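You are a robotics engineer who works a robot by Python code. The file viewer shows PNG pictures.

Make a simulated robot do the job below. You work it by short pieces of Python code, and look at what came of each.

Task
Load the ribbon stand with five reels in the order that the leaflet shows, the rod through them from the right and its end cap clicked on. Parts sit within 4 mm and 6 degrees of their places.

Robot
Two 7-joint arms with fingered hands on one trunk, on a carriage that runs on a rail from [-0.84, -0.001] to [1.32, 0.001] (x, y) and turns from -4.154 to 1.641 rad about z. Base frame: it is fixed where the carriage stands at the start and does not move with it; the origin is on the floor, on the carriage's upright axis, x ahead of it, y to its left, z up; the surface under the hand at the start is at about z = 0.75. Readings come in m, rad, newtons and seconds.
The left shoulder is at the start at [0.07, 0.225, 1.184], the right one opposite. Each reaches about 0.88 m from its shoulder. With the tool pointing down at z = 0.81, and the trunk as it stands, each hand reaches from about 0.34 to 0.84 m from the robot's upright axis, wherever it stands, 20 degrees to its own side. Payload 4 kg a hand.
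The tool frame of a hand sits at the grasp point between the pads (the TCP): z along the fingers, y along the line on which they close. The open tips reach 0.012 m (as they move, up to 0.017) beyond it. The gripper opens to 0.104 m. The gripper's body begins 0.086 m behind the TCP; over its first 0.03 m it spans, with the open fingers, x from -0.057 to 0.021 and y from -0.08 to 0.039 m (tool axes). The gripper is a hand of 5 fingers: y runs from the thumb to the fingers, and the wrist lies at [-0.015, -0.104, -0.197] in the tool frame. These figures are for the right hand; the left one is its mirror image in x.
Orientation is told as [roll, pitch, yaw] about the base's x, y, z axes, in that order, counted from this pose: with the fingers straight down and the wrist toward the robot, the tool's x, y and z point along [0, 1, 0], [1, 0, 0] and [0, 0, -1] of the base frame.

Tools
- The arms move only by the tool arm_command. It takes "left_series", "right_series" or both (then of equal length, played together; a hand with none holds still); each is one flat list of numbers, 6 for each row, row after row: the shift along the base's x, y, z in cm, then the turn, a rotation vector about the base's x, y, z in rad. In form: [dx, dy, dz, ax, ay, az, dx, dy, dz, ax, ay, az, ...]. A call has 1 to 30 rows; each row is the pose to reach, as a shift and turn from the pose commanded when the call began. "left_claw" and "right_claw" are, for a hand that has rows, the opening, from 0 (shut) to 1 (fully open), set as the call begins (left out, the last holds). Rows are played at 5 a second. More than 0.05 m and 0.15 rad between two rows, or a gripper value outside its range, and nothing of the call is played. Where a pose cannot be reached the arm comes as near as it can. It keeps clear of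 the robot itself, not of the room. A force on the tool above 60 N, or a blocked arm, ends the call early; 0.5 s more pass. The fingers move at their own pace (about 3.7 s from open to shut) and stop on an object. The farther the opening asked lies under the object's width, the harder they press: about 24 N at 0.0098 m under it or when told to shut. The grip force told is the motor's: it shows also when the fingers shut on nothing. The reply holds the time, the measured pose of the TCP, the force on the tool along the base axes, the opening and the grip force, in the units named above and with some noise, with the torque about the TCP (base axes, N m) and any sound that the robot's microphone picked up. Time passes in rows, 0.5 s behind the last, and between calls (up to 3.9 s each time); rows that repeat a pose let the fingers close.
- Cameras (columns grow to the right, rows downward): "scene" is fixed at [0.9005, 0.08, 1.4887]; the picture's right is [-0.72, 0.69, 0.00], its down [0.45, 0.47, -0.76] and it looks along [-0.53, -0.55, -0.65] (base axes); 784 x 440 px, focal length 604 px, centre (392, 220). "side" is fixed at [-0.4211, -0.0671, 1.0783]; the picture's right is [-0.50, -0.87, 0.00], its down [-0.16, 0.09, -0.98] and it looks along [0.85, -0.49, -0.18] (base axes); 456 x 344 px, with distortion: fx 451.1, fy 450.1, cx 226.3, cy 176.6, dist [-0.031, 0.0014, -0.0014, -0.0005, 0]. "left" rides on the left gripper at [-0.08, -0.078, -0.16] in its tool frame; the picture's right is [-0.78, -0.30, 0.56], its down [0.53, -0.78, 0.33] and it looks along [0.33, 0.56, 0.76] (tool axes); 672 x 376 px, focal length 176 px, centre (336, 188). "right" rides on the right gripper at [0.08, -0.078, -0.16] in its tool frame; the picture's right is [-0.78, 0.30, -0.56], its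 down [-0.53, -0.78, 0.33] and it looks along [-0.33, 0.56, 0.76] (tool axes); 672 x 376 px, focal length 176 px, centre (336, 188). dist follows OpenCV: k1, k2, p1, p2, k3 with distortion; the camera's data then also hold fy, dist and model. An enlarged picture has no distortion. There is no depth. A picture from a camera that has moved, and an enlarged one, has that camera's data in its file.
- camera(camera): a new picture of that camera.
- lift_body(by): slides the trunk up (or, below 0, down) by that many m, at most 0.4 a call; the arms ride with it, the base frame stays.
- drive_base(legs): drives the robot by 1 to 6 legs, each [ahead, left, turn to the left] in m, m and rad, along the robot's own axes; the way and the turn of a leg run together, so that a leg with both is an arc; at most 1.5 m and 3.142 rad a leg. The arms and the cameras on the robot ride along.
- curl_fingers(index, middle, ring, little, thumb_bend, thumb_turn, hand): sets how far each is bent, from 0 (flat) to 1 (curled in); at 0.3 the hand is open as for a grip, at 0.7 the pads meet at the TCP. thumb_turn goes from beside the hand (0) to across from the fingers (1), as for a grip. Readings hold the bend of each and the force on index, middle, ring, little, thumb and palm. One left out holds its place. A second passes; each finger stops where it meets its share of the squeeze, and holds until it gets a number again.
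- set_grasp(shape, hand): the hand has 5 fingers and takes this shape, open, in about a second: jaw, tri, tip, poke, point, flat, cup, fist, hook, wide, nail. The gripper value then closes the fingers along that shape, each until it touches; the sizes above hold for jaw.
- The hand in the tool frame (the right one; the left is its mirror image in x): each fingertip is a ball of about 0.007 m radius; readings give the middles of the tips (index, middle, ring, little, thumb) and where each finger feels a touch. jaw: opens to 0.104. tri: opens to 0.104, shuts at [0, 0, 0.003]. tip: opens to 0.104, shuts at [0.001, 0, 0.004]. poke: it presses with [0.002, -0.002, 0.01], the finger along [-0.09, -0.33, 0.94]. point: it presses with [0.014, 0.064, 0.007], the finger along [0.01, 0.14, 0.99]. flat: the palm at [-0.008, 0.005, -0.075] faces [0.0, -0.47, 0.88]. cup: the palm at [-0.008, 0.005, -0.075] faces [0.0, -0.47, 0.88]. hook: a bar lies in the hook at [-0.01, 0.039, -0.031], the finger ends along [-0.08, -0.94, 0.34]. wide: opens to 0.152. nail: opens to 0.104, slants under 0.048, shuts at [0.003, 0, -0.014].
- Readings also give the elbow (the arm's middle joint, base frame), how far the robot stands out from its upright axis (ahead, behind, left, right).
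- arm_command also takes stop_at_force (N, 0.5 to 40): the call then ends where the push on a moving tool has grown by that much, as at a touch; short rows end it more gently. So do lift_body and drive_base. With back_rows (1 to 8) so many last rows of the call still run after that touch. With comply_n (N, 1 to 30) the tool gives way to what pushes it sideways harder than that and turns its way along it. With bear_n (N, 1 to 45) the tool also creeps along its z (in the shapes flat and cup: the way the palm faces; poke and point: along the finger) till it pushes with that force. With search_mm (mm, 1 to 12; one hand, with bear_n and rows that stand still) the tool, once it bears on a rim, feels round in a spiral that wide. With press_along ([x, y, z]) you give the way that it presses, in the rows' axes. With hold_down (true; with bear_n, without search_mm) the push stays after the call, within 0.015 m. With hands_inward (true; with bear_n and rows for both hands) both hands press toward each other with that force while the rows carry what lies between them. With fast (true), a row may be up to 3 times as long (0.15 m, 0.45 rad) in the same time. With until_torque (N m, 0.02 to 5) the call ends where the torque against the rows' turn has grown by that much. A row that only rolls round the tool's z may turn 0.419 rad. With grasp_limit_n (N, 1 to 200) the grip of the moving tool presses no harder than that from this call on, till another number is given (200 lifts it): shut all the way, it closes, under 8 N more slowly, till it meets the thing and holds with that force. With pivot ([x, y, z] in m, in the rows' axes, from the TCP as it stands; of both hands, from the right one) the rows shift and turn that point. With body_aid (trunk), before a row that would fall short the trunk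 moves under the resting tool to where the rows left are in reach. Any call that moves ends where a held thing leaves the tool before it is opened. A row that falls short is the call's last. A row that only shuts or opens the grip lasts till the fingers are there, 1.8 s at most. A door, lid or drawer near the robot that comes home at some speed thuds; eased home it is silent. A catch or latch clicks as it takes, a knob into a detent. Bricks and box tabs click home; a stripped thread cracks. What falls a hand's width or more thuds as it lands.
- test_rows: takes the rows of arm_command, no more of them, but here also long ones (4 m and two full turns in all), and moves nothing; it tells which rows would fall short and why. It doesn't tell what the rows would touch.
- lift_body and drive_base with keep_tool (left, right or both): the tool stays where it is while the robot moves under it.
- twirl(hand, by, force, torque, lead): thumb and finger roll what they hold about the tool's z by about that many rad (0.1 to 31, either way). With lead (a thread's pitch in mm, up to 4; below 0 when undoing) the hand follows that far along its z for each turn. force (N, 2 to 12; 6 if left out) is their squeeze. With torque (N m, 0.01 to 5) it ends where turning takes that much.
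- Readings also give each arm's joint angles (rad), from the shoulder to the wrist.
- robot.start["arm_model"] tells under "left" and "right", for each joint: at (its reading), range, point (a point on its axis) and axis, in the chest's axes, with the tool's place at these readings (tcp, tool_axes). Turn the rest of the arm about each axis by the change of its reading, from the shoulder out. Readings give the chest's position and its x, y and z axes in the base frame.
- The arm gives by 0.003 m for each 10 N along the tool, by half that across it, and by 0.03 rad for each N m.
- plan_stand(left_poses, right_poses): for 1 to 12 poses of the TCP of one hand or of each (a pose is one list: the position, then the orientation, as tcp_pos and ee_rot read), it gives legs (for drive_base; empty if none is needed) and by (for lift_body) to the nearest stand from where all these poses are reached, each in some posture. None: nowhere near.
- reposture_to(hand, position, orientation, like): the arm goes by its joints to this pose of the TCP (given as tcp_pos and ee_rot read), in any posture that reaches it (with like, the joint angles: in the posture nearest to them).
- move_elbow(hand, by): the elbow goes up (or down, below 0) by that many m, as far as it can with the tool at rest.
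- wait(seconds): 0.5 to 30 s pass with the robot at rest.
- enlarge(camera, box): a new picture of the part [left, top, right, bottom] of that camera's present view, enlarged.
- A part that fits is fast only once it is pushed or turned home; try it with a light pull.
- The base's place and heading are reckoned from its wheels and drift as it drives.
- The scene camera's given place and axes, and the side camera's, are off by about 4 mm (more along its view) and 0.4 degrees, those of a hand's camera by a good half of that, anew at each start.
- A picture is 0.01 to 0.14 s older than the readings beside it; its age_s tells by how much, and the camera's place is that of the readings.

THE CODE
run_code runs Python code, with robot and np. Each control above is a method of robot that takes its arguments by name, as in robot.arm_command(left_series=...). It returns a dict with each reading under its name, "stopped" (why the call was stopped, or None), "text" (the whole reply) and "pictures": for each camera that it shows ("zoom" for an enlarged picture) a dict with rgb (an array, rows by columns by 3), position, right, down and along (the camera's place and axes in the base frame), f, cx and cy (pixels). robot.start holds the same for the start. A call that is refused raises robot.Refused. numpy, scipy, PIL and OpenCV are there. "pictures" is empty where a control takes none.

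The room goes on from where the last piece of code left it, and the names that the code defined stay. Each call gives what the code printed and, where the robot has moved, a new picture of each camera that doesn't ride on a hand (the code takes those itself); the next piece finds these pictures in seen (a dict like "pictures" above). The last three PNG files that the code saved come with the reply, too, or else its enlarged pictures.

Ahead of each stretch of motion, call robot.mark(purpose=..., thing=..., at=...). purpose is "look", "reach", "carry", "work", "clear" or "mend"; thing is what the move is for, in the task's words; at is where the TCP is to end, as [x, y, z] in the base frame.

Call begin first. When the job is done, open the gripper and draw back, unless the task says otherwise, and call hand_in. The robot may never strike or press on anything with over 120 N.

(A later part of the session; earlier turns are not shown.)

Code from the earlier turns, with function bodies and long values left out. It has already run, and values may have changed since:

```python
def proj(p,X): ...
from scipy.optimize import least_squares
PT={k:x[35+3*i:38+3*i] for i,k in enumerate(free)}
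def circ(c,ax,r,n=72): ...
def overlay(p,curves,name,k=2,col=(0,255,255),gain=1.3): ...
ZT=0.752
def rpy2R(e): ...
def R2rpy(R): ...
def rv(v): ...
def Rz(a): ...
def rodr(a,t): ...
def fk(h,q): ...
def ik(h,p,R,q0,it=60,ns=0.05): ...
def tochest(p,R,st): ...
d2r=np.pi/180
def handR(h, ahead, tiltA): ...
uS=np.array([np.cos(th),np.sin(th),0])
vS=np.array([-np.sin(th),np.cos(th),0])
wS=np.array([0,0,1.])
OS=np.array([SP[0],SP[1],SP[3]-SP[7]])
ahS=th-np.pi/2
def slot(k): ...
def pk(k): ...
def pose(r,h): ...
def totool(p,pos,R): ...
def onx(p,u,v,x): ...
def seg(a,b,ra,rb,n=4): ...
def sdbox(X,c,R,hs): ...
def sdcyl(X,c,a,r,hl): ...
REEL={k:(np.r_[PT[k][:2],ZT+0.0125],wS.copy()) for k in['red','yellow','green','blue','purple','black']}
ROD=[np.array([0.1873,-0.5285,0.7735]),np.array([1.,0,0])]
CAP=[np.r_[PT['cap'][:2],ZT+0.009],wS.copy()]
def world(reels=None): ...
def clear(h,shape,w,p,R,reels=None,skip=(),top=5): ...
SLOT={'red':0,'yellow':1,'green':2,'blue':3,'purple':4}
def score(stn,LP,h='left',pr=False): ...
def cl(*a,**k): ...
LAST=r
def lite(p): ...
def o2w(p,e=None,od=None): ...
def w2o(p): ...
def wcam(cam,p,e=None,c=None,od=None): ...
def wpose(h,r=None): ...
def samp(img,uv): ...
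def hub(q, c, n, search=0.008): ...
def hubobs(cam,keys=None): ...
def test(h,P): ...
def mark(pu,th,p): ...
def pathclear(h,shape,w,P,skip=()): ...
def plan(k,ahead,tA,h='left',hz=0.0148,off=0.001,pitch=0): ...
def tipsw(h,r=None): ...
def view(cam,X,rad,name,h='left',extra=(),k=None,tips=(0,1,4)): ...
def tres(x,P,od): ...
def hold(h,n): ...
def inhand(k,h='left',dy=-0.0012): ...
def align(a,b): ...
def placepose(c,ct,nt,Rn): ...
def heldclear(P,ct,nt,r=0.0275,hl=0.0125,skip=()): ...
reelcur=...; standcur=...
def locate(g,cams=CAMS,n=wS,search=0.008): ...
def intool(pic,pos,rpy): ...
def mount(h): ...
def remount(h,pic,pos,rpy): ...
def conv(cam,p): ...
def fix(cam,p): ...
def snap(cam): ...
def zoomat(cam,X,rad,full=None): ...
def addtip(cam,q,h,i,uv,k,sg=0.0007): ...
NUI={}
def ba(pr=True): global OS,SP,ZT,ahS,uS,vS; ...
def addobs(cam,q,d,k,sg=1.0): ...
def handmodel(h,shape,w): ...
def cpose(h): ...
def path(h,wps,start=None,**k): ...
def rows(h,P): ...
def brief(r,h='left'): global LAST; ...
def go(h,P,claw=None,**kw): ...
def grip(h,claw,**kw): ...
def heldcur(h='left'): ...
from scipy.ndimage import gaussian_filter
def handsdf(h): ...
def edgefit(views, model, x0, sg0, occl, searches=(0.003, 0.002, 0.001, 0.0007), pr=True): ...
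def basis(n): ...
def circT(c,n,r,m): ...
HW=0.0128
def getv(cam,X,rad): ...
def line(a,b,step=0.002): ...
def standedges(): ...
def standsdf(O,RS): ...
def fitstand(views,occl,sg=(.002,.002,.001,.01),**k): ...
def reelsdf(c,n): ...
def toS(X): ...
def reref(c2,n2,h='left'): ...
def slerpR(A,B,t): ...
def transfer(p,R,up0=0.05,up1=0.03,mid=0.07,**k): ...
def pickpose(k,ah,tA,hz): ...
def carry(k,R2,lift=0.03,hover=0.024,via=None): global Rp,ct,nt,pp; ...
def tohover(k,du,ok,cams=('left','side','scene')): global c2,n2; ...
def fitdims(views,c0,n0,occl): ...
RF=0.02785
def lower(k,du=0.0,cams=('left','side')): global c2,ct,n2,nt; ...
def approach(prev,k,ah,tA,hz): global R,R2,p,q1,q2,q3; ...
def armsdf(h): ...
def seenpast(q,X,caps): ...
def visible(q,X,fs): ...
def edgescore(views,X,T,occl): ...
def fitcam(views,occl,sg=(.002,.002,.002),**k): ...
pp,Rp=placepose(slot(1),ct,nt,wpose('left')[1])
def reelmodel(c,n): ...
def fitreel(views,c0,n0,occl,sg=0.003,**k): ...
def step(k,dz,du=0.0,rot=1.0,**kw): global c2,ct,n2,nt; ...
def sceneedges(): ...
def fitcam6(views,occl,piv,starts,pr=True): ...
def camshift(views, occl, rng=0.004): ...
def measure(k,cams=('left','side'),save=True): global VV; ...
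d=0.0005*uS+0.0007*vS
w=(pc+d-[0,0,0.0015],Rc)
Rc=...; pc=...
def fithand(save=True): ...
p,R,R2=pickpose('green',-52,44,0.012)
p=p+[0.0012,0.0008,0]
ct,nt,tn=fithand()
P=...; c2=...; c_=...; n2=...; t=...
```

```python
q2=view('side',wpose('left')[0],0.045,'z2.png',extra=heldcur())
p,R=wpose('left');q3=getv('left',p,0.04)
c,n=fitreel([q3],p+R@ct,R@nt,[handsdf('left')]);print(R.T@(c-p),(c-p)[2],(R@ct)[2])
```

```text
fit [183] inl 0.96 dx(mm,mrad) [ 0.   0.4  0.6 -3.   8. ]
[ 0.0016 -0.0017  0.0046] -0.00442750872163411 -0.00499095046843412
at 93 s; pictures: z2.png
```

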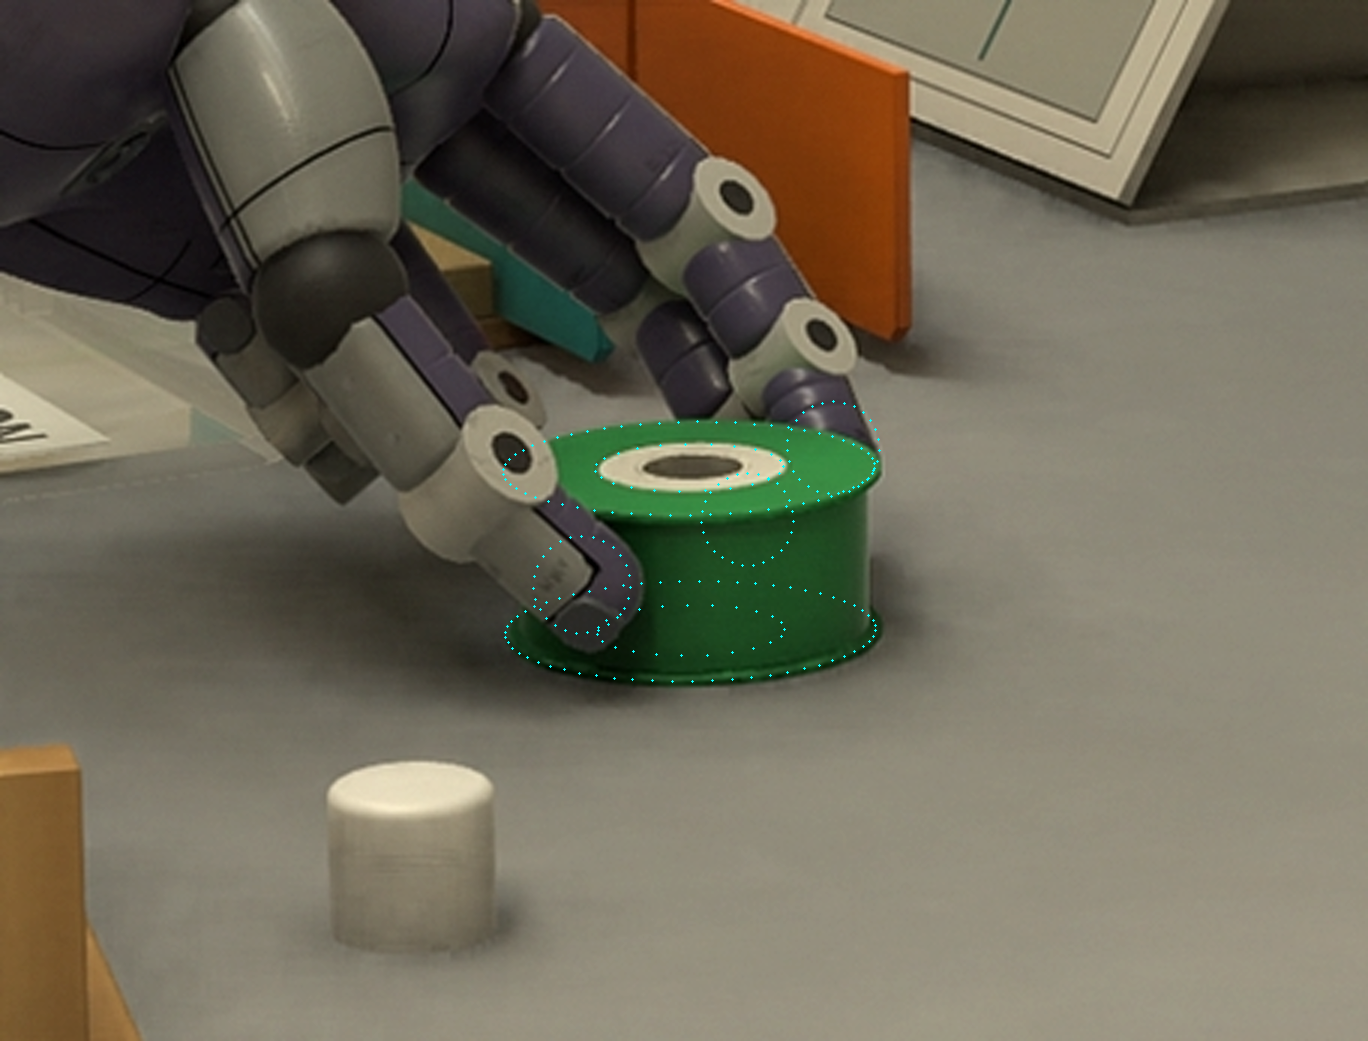

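```python
ct=ct+0.0003*nt
ok=carry('green',R2,lift=0.03)
p0,Ra=cpose('left')
P=path('left',[(np.r_[(p0+(pp-p0)*0.25)[:2],ZT+0.075],slerpR(Ra,Rp,0.4)),(np.r_[(p0+(pp-p0)*0.75)[:2],pp[2]+0.06],slerpR(Ra,Rp,0.94)),(pp+[0,0,0.057]-0.003*vS,Rp),(pp+[0,0,0.027],Rp)],va=0.1,vs=0.025)
c_=pathclear('left','tri',0.05,P);h_=heldclear(P,ct,nt);print(len(P),c_,h_);t=test('left',P+[(pp,Rp)])
if ok and 'every row is in reach' in t['text'] and c_[0][0]>3 and h_[0][0]>3:
    r=go('left',P);c2,n2=measure('green');q1=view('scene',c2,0.05,'z3.png',extra=[circ(c2+s*n2,n2,RF,80) for s in(-HW,HW)]+standcur())
```

```text
t 94.3 stopped None heard None {'tcp_pos': [0.6277, -0.5561, 0.7985], 'ee_rot': [-0.766, 0.001, -0.913], 'force': [0.2, -0.1, -0.5], 'moment': [0.0, 0.0, 0.0], 'width': 0.0481, 'grip_force': 12.0, 'bend': [0.52, 0.52, 1.0, 1.0, 0.51, 1.0], 'finger forces': [6.0, 6.1, 0.1, 0.0, 11.9, 0.0], 'fingertips': [[-0.01, 0.0308, 0.0045], [0.0089, 0.0299, 0.0036], [0.0251, -0.0047, -0.0649], [0.0372, -0.0053, -0.0702], [-0.0007, -0.0342, 0.0031]], 'touch': [[-0.0078, 0.0261, 0.0034], [0.0085, 0.0261, 0.0043], None, None, [-0.0009, -0.0291, 0.0039]], 'joint angles': [-0.201, 0.824, -0.211, 1.667, 0.229, -0.393, 1.651], 'elbow': [0.7658, -0.0916, 1.0328]}
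  err mm [ 0.  -0.3  2.1] deg [ 0.11 -0.05 -0.23]
  fit [183] inl 0.96 dx(mm,mrad) [-0.1 -0.2 -0.1 -5.   2.9]
ct [ 0.0017 -0.0015  0.0048] nt [-0.6958  0.0075 -0.7182] tips n [ 8.6 -3.9  2.7] e [-8.2  6.  -0.5]
grip ok True place [(0.0, 'blue', 'thumb'), (1.6, 'div', 'idxtip'), (6.3, 'purple', 'idx'), (9.1, 'yellow', 'midtip'), (13.3, 'base', 'idxtip')]
24 [(8.7, 'blue', 'idxtip', 23), (17.3, 'yellow', 'thtip', 23), (23.3, 'purple', 'idx', 23), (24.0, 'red', 'thtip', 17), (24.0, 'wallL', 'thtip', 14)] [(4.0, 'yellow', 20), (5.7, 'blue', 22), (10.2, 'div', 23), (14.1, 'red', 19)]
25 rows: every row is in reach
left fingertips at the last pose, as now bent (base frame): [[0.487, -0.397, 0.789], [0.5, -0.4, 0.802], [0.47, -0.357, 0.862], [0.475, -0.357, 0.874], [0.508, -0.336, 0.797]]
t 99.6 stopped None heard None {'tcp_pos': [0.4981, -0.3682, 0.8233], 'ee_rot': [0.803, 0.007, -1.806], 'force': [-0.8, 0.0, -0.4], 'moment': [-0.01, 0.01, -0.01], 'width': 0.0479, 'grip_force': 11.8, 'bend': [0.52, 0.52, 1.0, 1.0, 0.51, 1.0], 'finger forces': [6.0, 6.0, 0.0, 0.0, 11.9, 0.1], 'fingertips': [[-0.01, 0.0308, 0.0045], [0.0089, 0.0299, 0.0036], [0.0251, -0.0047, -0.0649], [0.0372, -0.0053, -0.0702], [-0.0007, -0.0342, 0.0031]], 'touch': [[-0.008, 0.0257, 0.004], [0.0079, 0.0261, 0.0042], None, None, [-0.0016, -0.0296, 0.0027]], 'joint angles': [0.079, 0.644, -1.112, 2.147, -0.623, -1.785, 0.653], 'elbow': [0.7022, -0.1428, 0.9841]}
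  err mm [ 0.5  0.9 -0.4] deg [ 0.37 -0.2   0.62]
   camshift -0.749 [-0.13  0.33 -0.47]
   1.358 [ 1.2  0.2 26.5] [-1.    -0.001  0.014]
   1.359 [ 1.2  0.2 26.5] [-1.    -0.001  0.014]
   1.359 [ 1.2  0.2 26.5] [-1.    -0.001  0.014]
   1.359 [ 1.2  0.2 26.5] [-1.    -0.001  0.014]
   1.359 [ 1.2  0.2 26.5] [-1.    -0.001  0.014]
pred [ 0.3  1.  26.6] [-1.    -0.011 -0.002] true tcp [-4.3 -0.8 29.1]
at 100 s; pictures: scene, side, z1.png, z2.png, z3.png
```

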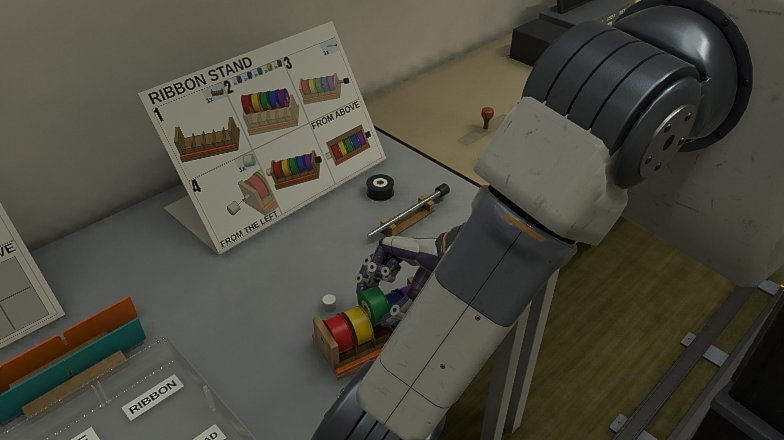

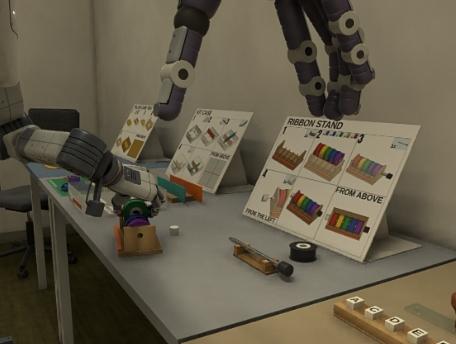

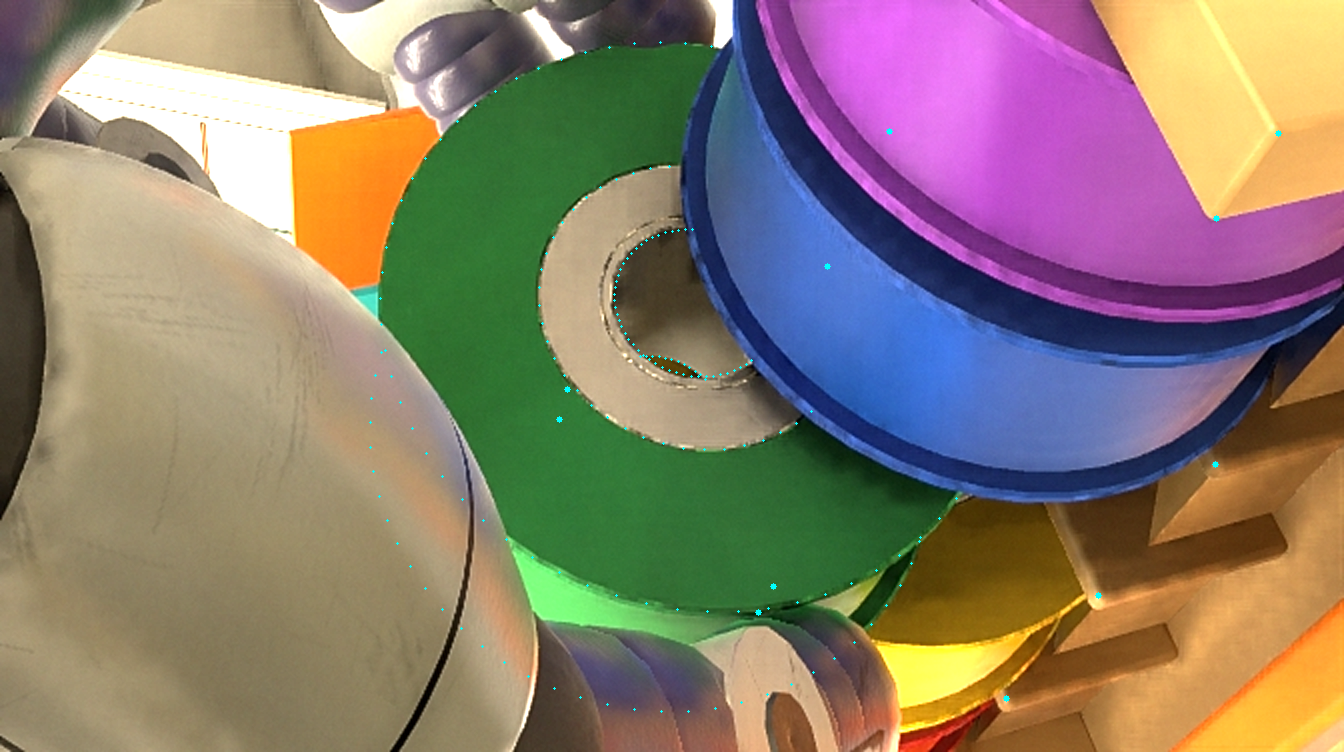

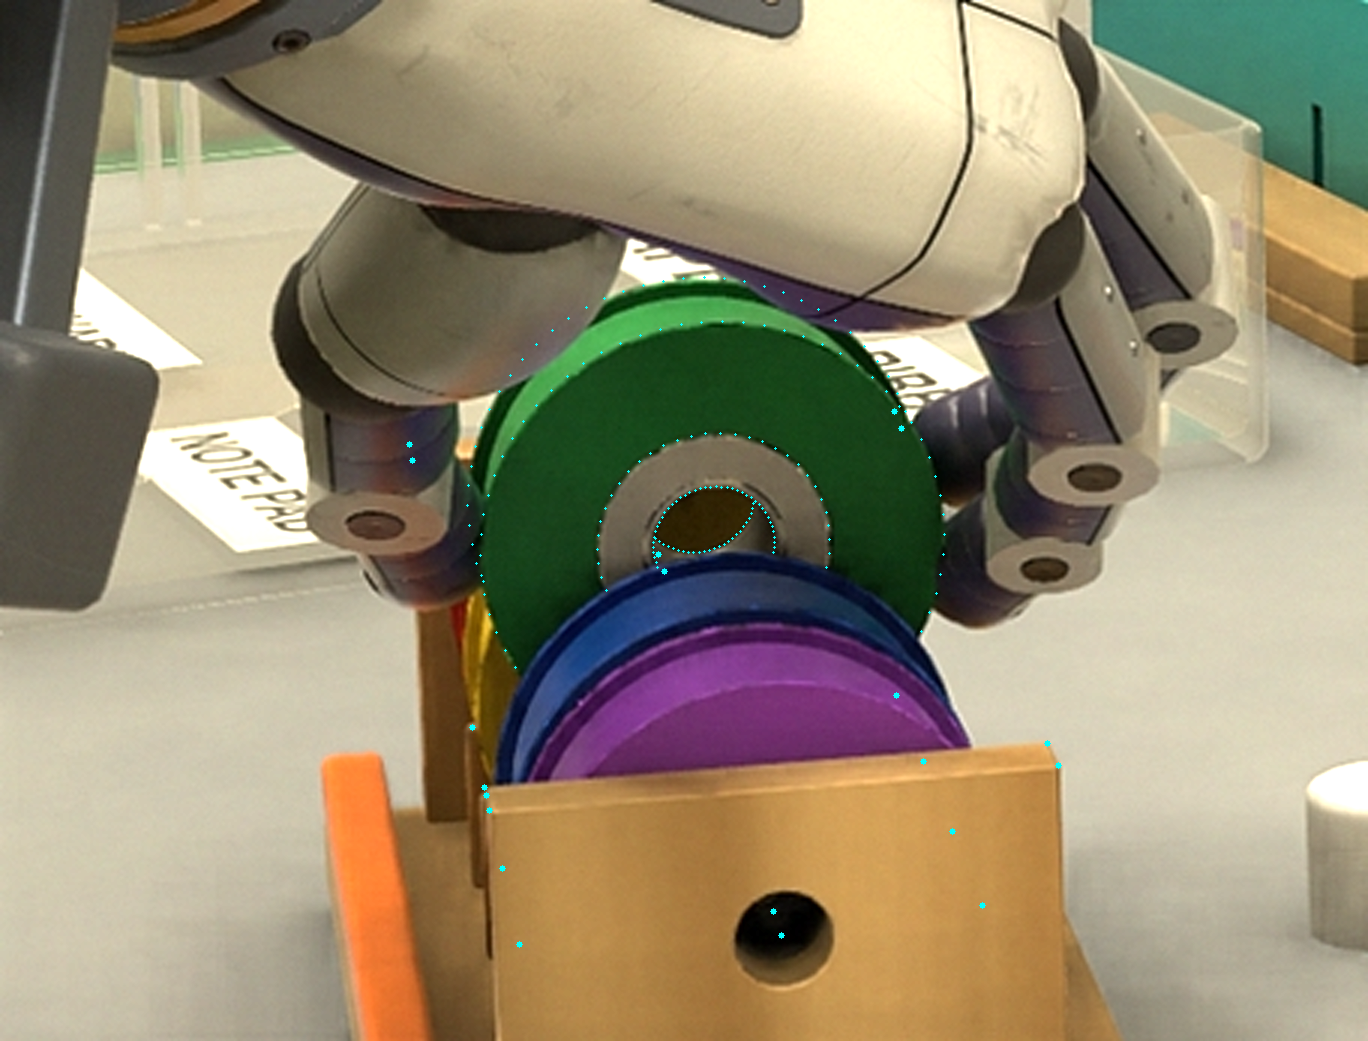

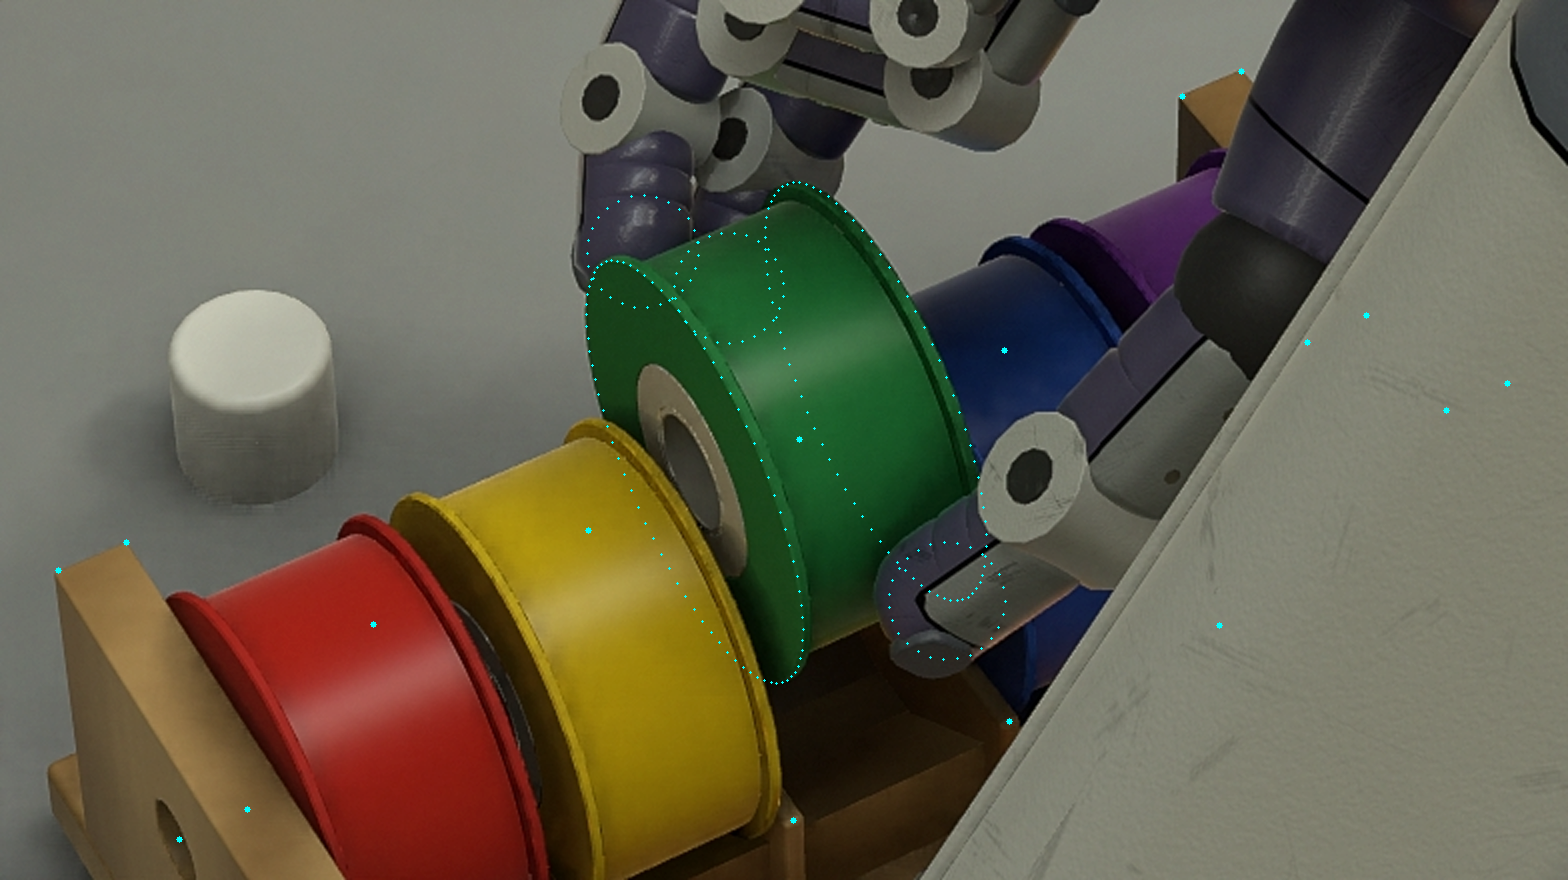

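```python
def quick(k):
    p,R=wpose('left');c=p+R@ct;n=R@nt;hs_=handsdf('left');oth=[reelsdf(*v) for v in REEL.values()];RS=np.c_[uS,vS,wS]
    V=[getv('scene',c,0.045),getv('side',c,0.04)]
    c2,n2=fitreel(V,c,n,[hs_,standsdf(OS,RS)]+oth,searches=(0.003,0.002,0.001,0.0006))
    d=toS(c2)-toS(slot(SLOT[k]));a=RS.T@n2*np.sign(-n2@uS);print('rel',(d*1000).round(1),a.round(3),'bottom',round((d[0]-a[2]*RF)*1000,1))
    overlay(V[0],[circ(c2+s*n2,n2,RF,80) for s in(-HW,HW)]+standcur(),'z1.png');return c2,n2,d[0]-a[2]*RF
ct,nt=reref(c2,n2);pc,Rc=cpose('left')
r=go('left',path('left',[(pc-0.0006*uS-[0,0,0.0075],Rc)],vs=0.004))
c2,n2,b=quick('green')
if abs(b)<0.0008:
    ct,nt=reref(c2,n2);pc,Rc=cpose('left');d=toS(c2)-toS(slot(2))
    r=go('left',path('left',[(pc-[0,0,0.004],Rc),(pc-0.5*d[0]*uS-0.5*d[1]*vS-[0,0,d[2]-0.001],Rc)],vs=0.0035),stop_at_force=2.5)
    c2,n2,b=quick('green')
```

```text
t 100.4 stopped None heard None {'tcp_pos': [0.498, -0.3673, 0.8167], 'ee_rot': [0.801, 0.008, -1.806], 'force': [-0.1, -1.0, -0.7], 'moment': [0.0, 0.0, 0.04], 'width': 0.0479, 'grip_force': 12.0, 'bend': [0.52, 0.52, 1.0, 1.0, 0.51, 1.0], 'finger forces': [6.0, 6.0, 0.0, 0.0, 12.0, 0.0], 'fingertips': [[-0.01, 0.0308, 0.0045], [0.0089, 0.0299, 0.0036], [0.0251, -0.0047, -0.0649], [0.0372, -0.0053, -0.0702], [-0.0007, -0.0342, 0.0031]], 'touch': [[-0.008, 0.0261, 0.0036], [0.0076, 0.026, 0.0039], None, None, [-0.0008, -0.0291, 0.0029]], 'joint angles': [0.072, 0.639, -1.115, 2.126, -0.628, -1.773, 0.667], 'elbow': [0.6998, -0.1407, 0.9868]}
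  err mm [1.  1.6 0.5] deg [ 0.45 -0.1   0.62]
  fit [183, 79] inl 0.93 dx(mm,mrad) [-0.8 -0.3 -0.3 -1.8  2.8]
rel [ 0.2  0.6 19.6] [-1.    -0.004  0.015] bottom -0.2
t 102.2 stopped None heard None {'tcp_pos': [0.4972, -0.3673, 0.7977], 'ee_rot': [0.801, 0.008, -1.806], 'force': [0.7, -0.5, 0.0], 'moment': [0.02, 0.01, 0.0], 'width': 0.0479, 'grip_force': 12.0, 'bend': [0.52, 0.52, 1.0, 1.0, 0.51, 1.0], 'finger forces': [6.0, 6.1, 0.1, 0.0, 12.0, 0.0], 'fingertips': [[-0.01, 0.0308, 0.0045], [0.0089, 0.0299, 0.0036], [0.0251, -0.0047, -0.0649], [0.0372, -0.0053, -0.0702], [-0.0007, -0.0342, 0.0031]], 'touch': [[-0.0083, 0.0263, 0.0042], [0.0075, 0.0258, 0.0044], None, None, [-0.0008, -0.0283, 0.0028]], 'joint angles': [0.063, 0.625, -1.119, 2.066, -0.639, -1.733, 0.7], 'elbow': [0.6981, -0.1393, 0.9835]}
  err mm [0.3 1.9 0. ] deg [ 0.45 -0.1   0.62]
  fit [117, 30] inl 0.86 dx(mm,mrad) [ -1.3  -0.3   0.2  -2.1 -28.9]
rel [-1.8 -0.2  0.7] [-0.999  0.011  0.04 ] bottom -2.9
at 102 s; pictures: scene, side, z1.png
```

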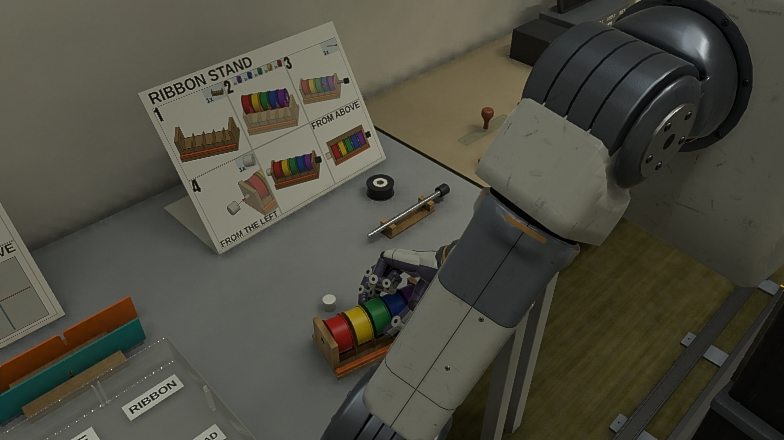

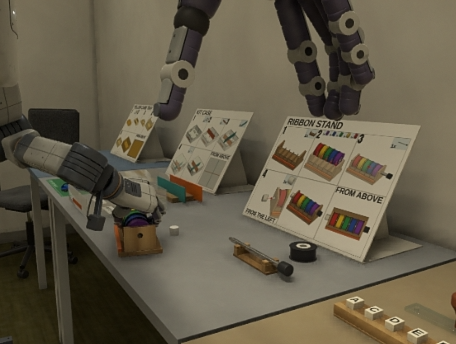

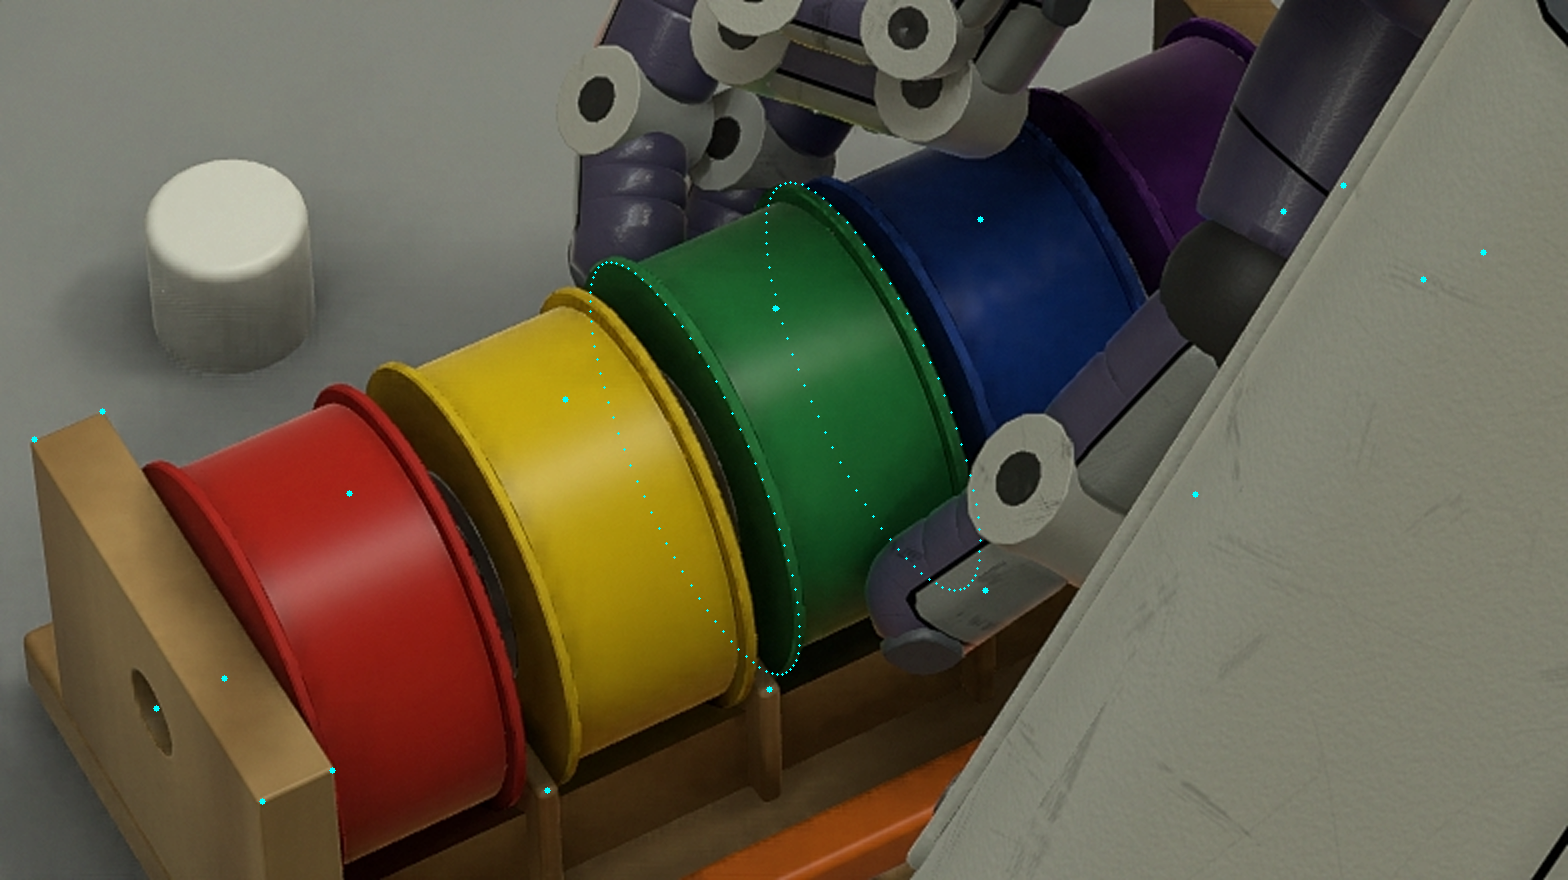

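```python
REEL['green']=(slot(2),uS.copy())
def revolve(prof,o,a,cam,m=14):
    # outline of a body of revolution as seen from cam: side lines and end circles; prof: (s0,s1,r,fillet)
    L=[]
    for s0,s1,r,fl in prof:
        v=cam-(o+a*(s0+s1)/2);vp=v-a*(v@a);d=np.linalg.norm(vp);vp/=d;w=np.cross(a,vp);k=min(r/d,1)
        n=max(3,int((s1-s0-2*fl)/0.0012) if s1-s0<0.04 else 50);ss=s0+fl+(np.arange(n)+.5)/n*(s1-s0-2*fl)
        for sg in(1,-1): L.append((o+np.outer(ss,a)+r*(k*vp+sg*np.sqrt(1-k*k)*w),np.tile(a,(n,1))))
        vn=v/np.linalg.norm(v)
        for s,e in((s0,-1),(s1,1)):
            if fl<=0: continue
            ph=np.linspace(-1.35,1.35,m);side=-np.sign(e*(vn@a)+1e-9);D=np.outer(np.cos(ph),side*vp)+np.outer(np.sin(ph),w);T=np.cross(a,D)
            N=np.cross(T,vn);N/=np.linalg.norm(N,axis=1)[:,None];N*=np.sign(N@(e*a)+1e-3*(N*D).sum(1))[:,None]
            L.append((o+a*(s-e*fl)+(r-fl)*D+fl*N,T))
    return np.vstack([l[0] for l in L]),np.vstack([l[1] for l in L])
def silfit(views,fn,x0,sg0,occl,searches=(0.003,0.002,0.001,0.0006),pr=True,sig=0.00025):
    # fn(x)->(prof,o,a)
    x=np.array(x0,float);sg0=np.array(sg0)
    for q in views:
        if 'im' not in q:q['im']=[gaussian_filter(np.sqrt(q['rgb'][...,c].astype(float)),0.9) for c in range(3)]
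    for srch in searches:
        prof,o,a=fn(x);data=[];own=lambda X:np.min([sdcyl(X,o+a*(s0+s1)/2,a,r-0.0006,(s1-s0)/2-0.0006) for s0,s1,r,fl in prof],0)
        for q in views:
            X,T=revolve(fn(x)[0],o,a,q['position']);im=q['im'];H,W=im[0].shape;uv=proj(q,X);t=proj(q,X+1e-4*T)-uv;t/=np.linalg.norm(t,axis=1)[:,None]+1e-12;n=np.c_[-t[:,1],t[:,0]]
            ppm=q['f']/np.maximum((X-q['position'])@q['along'],0.03);s=np.outer(np.maximum(srch*ppm,2.5),np.linspace(-1,1,31))
            ok=visible(q,X,list(occl)+[own])&(uv[:,0]>3)&(uv[:,0]<W-3)&(uv[:,1]>3)&(uv[:,1]<H-3)
            U=(uv[:,None]+s[:,:,None]*n[:,None]).reshape(-1,2);nn=np.repeat(n,31,0);tt=np.repeat(t,31,0)
            g=np.sqrt(sum((sum(samp(c,U+nn+k*tt)-samp(c,U-nn+k*tt) for k in(-2,0,2))/3)**2 for c in im)).reshape(-1,31)
            i=(np.sqrt(g)*np.exp(-0.5*(np.linspace(-1,1,31)/1.0)**2)).argmax(1);j=np.arange(len(i));ok&=(g[j,i]>0.25)&(i>0)&(i<30)
            data.append((q,ok,(uv+s[j,i][:,None]*n)[ok],n[ok],ppm[ok],len(X)))
        def res(x):
            pf,o,a=fn(x);r=[]
            for q,ok,tg,n,ppm,m in data:
                X=revolve(pf,o,a,q['position'])[0]
                if len(X)!=m: X=X[np.minimum(np.arange(m),len(X)-1)]
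                r.append(((proj(q,X[ok])-tg)*n).sum(1)/ppm/sig)
            return np.concatenate(r+[(x-x0)/sg0/3]*9)
        f=least_squares(res,x,loss='cauchy',f_scale=max(1,srch/0.001),x_scale=sg0);x=f.x
    if pr: print('  silfit',[int(d[1].sum()) for d in data],'inl',np.mean(abs(f.fun[:-9*len(x)])<1.2).round(2),'x',(x*1000).round(2))
    return x
CAPP=[(0,0.0185,0.011,0.0018)];o0=np.r_[PT['cap'][:2],ZT-0.0005]
V=[getv('scene',CAP[0],0.02),getv('side',CAP[0],0.02)]
x=silfit(V,lambda x:([(0,0.0185+x[3],0.011+x[4],0.0018)],o0+x[:3],wS),np.zeros(5),[.002]*5,[],searches=(0.0015,0.001,0.0005));CO=o0+x[:3];CAPP=[(0,0.0185+x[3],0.011+x[4],0.0018)];print(CO,CAPP,ZT)
overlay(V[0],[revolve(CAPP,CO,wS,V[0]['position'])[0]],'z1.png')
def rodprof(x): return [(-0.021+x[0],0,0.011+x[1],0.0018),(0,0.174,0.005+x[2],0),(0.174,0.186+x[3],0.004+x[4],0.001)]
def unit(v): return v/np.linalg.norm(v)
V=[getv('scene',ROD[0]+[0.03,0,0],0.05),getv('scene',ROD[0]+[0.15,0,0],0.05),getv('side',ROD[0]+[0.08,0,0],0.06)]
fn=lambda x:(rodprof(x[5:]),ROD[0]+x[:3],unit(np.array([1,x[3],x[4]])))
x=silfit(V,fn,np.zeros(10),[.002]*3+[.02]*2+[.001]*5,[world()['cradle']],searches=(0.0015,0.001,0.0006));RODP,RO,RA=fn(x);print(RODP,RO,RA)
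for i in(0,1): overlay(V[i],[revolve(RODP,RO,RA,V[i]['position'])[0]],'z%d.png'%(i+2))
for pit in(0,15,28):
    Rg=handR('right',-np.pi/2,0);Ri=rv(uS*pit*d2r)@handR('right',ahS,0);g=RO+0.068*RA
    print(pit,Ri[:,2]);test('right',[(g+[0,0,0.05],Rg),(g,Rg),(g+[0,0,0.03],Rg),(OS-0.215*uS,Ri),(OS-0.16*uS,Ri),(OS-0.10*uS,Ri)])
```

```text
silfit [48, 50] inl 0.74 x [ 0.31 -0.04 -0.1   0.7   0.06]
[ 0.5149 -0.4617  0.7509] [(0, np.float64(0.019199990590097686), np.float64(0.011060318992983487), 0.0018)] 0.7515257321621505
  silfit [169, 153, 169] inl 0.92 x [-0.74 -0.25 -0.03 -3.11 -1.18  0.35 -0.14 -0.02 -0.4  -0.13]
[(np.float64(-0.020653782620484066), 0, np.float64(0.010858502897395674), 0.0018), (0, 0.174, np.float64(0.004979020795704398), 0), (0.174, np.float64(0.18560000445859254), np.float64(0.003871297603092469), 0.001)] [ 0.1845 -0.5275  0.7734] [ 1.     -0.0031 -0.0012]
0 [ 0.  0. -1.]
6 rows: right hand would fall short: row 1, 2, 3, 4, 5, 6 (row 1: joint 4 at its end (1 is at the shoulder); short by 0.545 m and 0.087 rad; the last pose is in reach with the trunk moved by -0.2 m; with body_aid the robot looks for a place from which the rows are in reach)
right fingertips at the last pose, as now bent (base frame): [[0.397, -0.403, 0.791], [0.38, -0.4, 0.79], [0.364, -0.396, 0.794], [0.349, -0.39, 0.813], [0.419, -0.288, 0.791]]
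15 [ 0.0608  0.2516 -0.9659]
6 rows: right hand would fall short: row 1, 2, 3, 4, 5, 6 (row 1: joint 4 at its end (1 is at the shoulder); short by 0.545 m and 0.087 rad; the last pose is in reach with the trunk moved by -0.05 m; with body_aid the robot looks for a place from which the rows are in reach)
right fingertips at the last pose, as now bent (base frame): [[0.398, -0.4, 0.776], [0.381, -0.397, 0.774], [0.364, -0.394, 0.778], [0.349, -0.393, 0.797], [0.418, -0.289, 0.807]]
28 [ 0.1103  0.4563 -0.8829]
6 rows: right hand would fall short: row 1, 2, 3, 4, 5, 6 (row 1: joint 4 at its end (1 is at the shoulder); short by 0.545 m and 0.087 rad; another posture of the arm reaches the last pose; with body_aid the robot looks for a place from which the rows are in reach)
right fingertips at the last pose, as now bent (base frame): [[0.399, -0.395, 0.764], [0.382, -0.391, 0.762], [0.365, -0.389, 0.766], [0.349, -0.393, 0.784], [0.417, -0.294, 0.819]]
at 102 s; pictures: scene, side, z1.png, z2.png, z3.png
```

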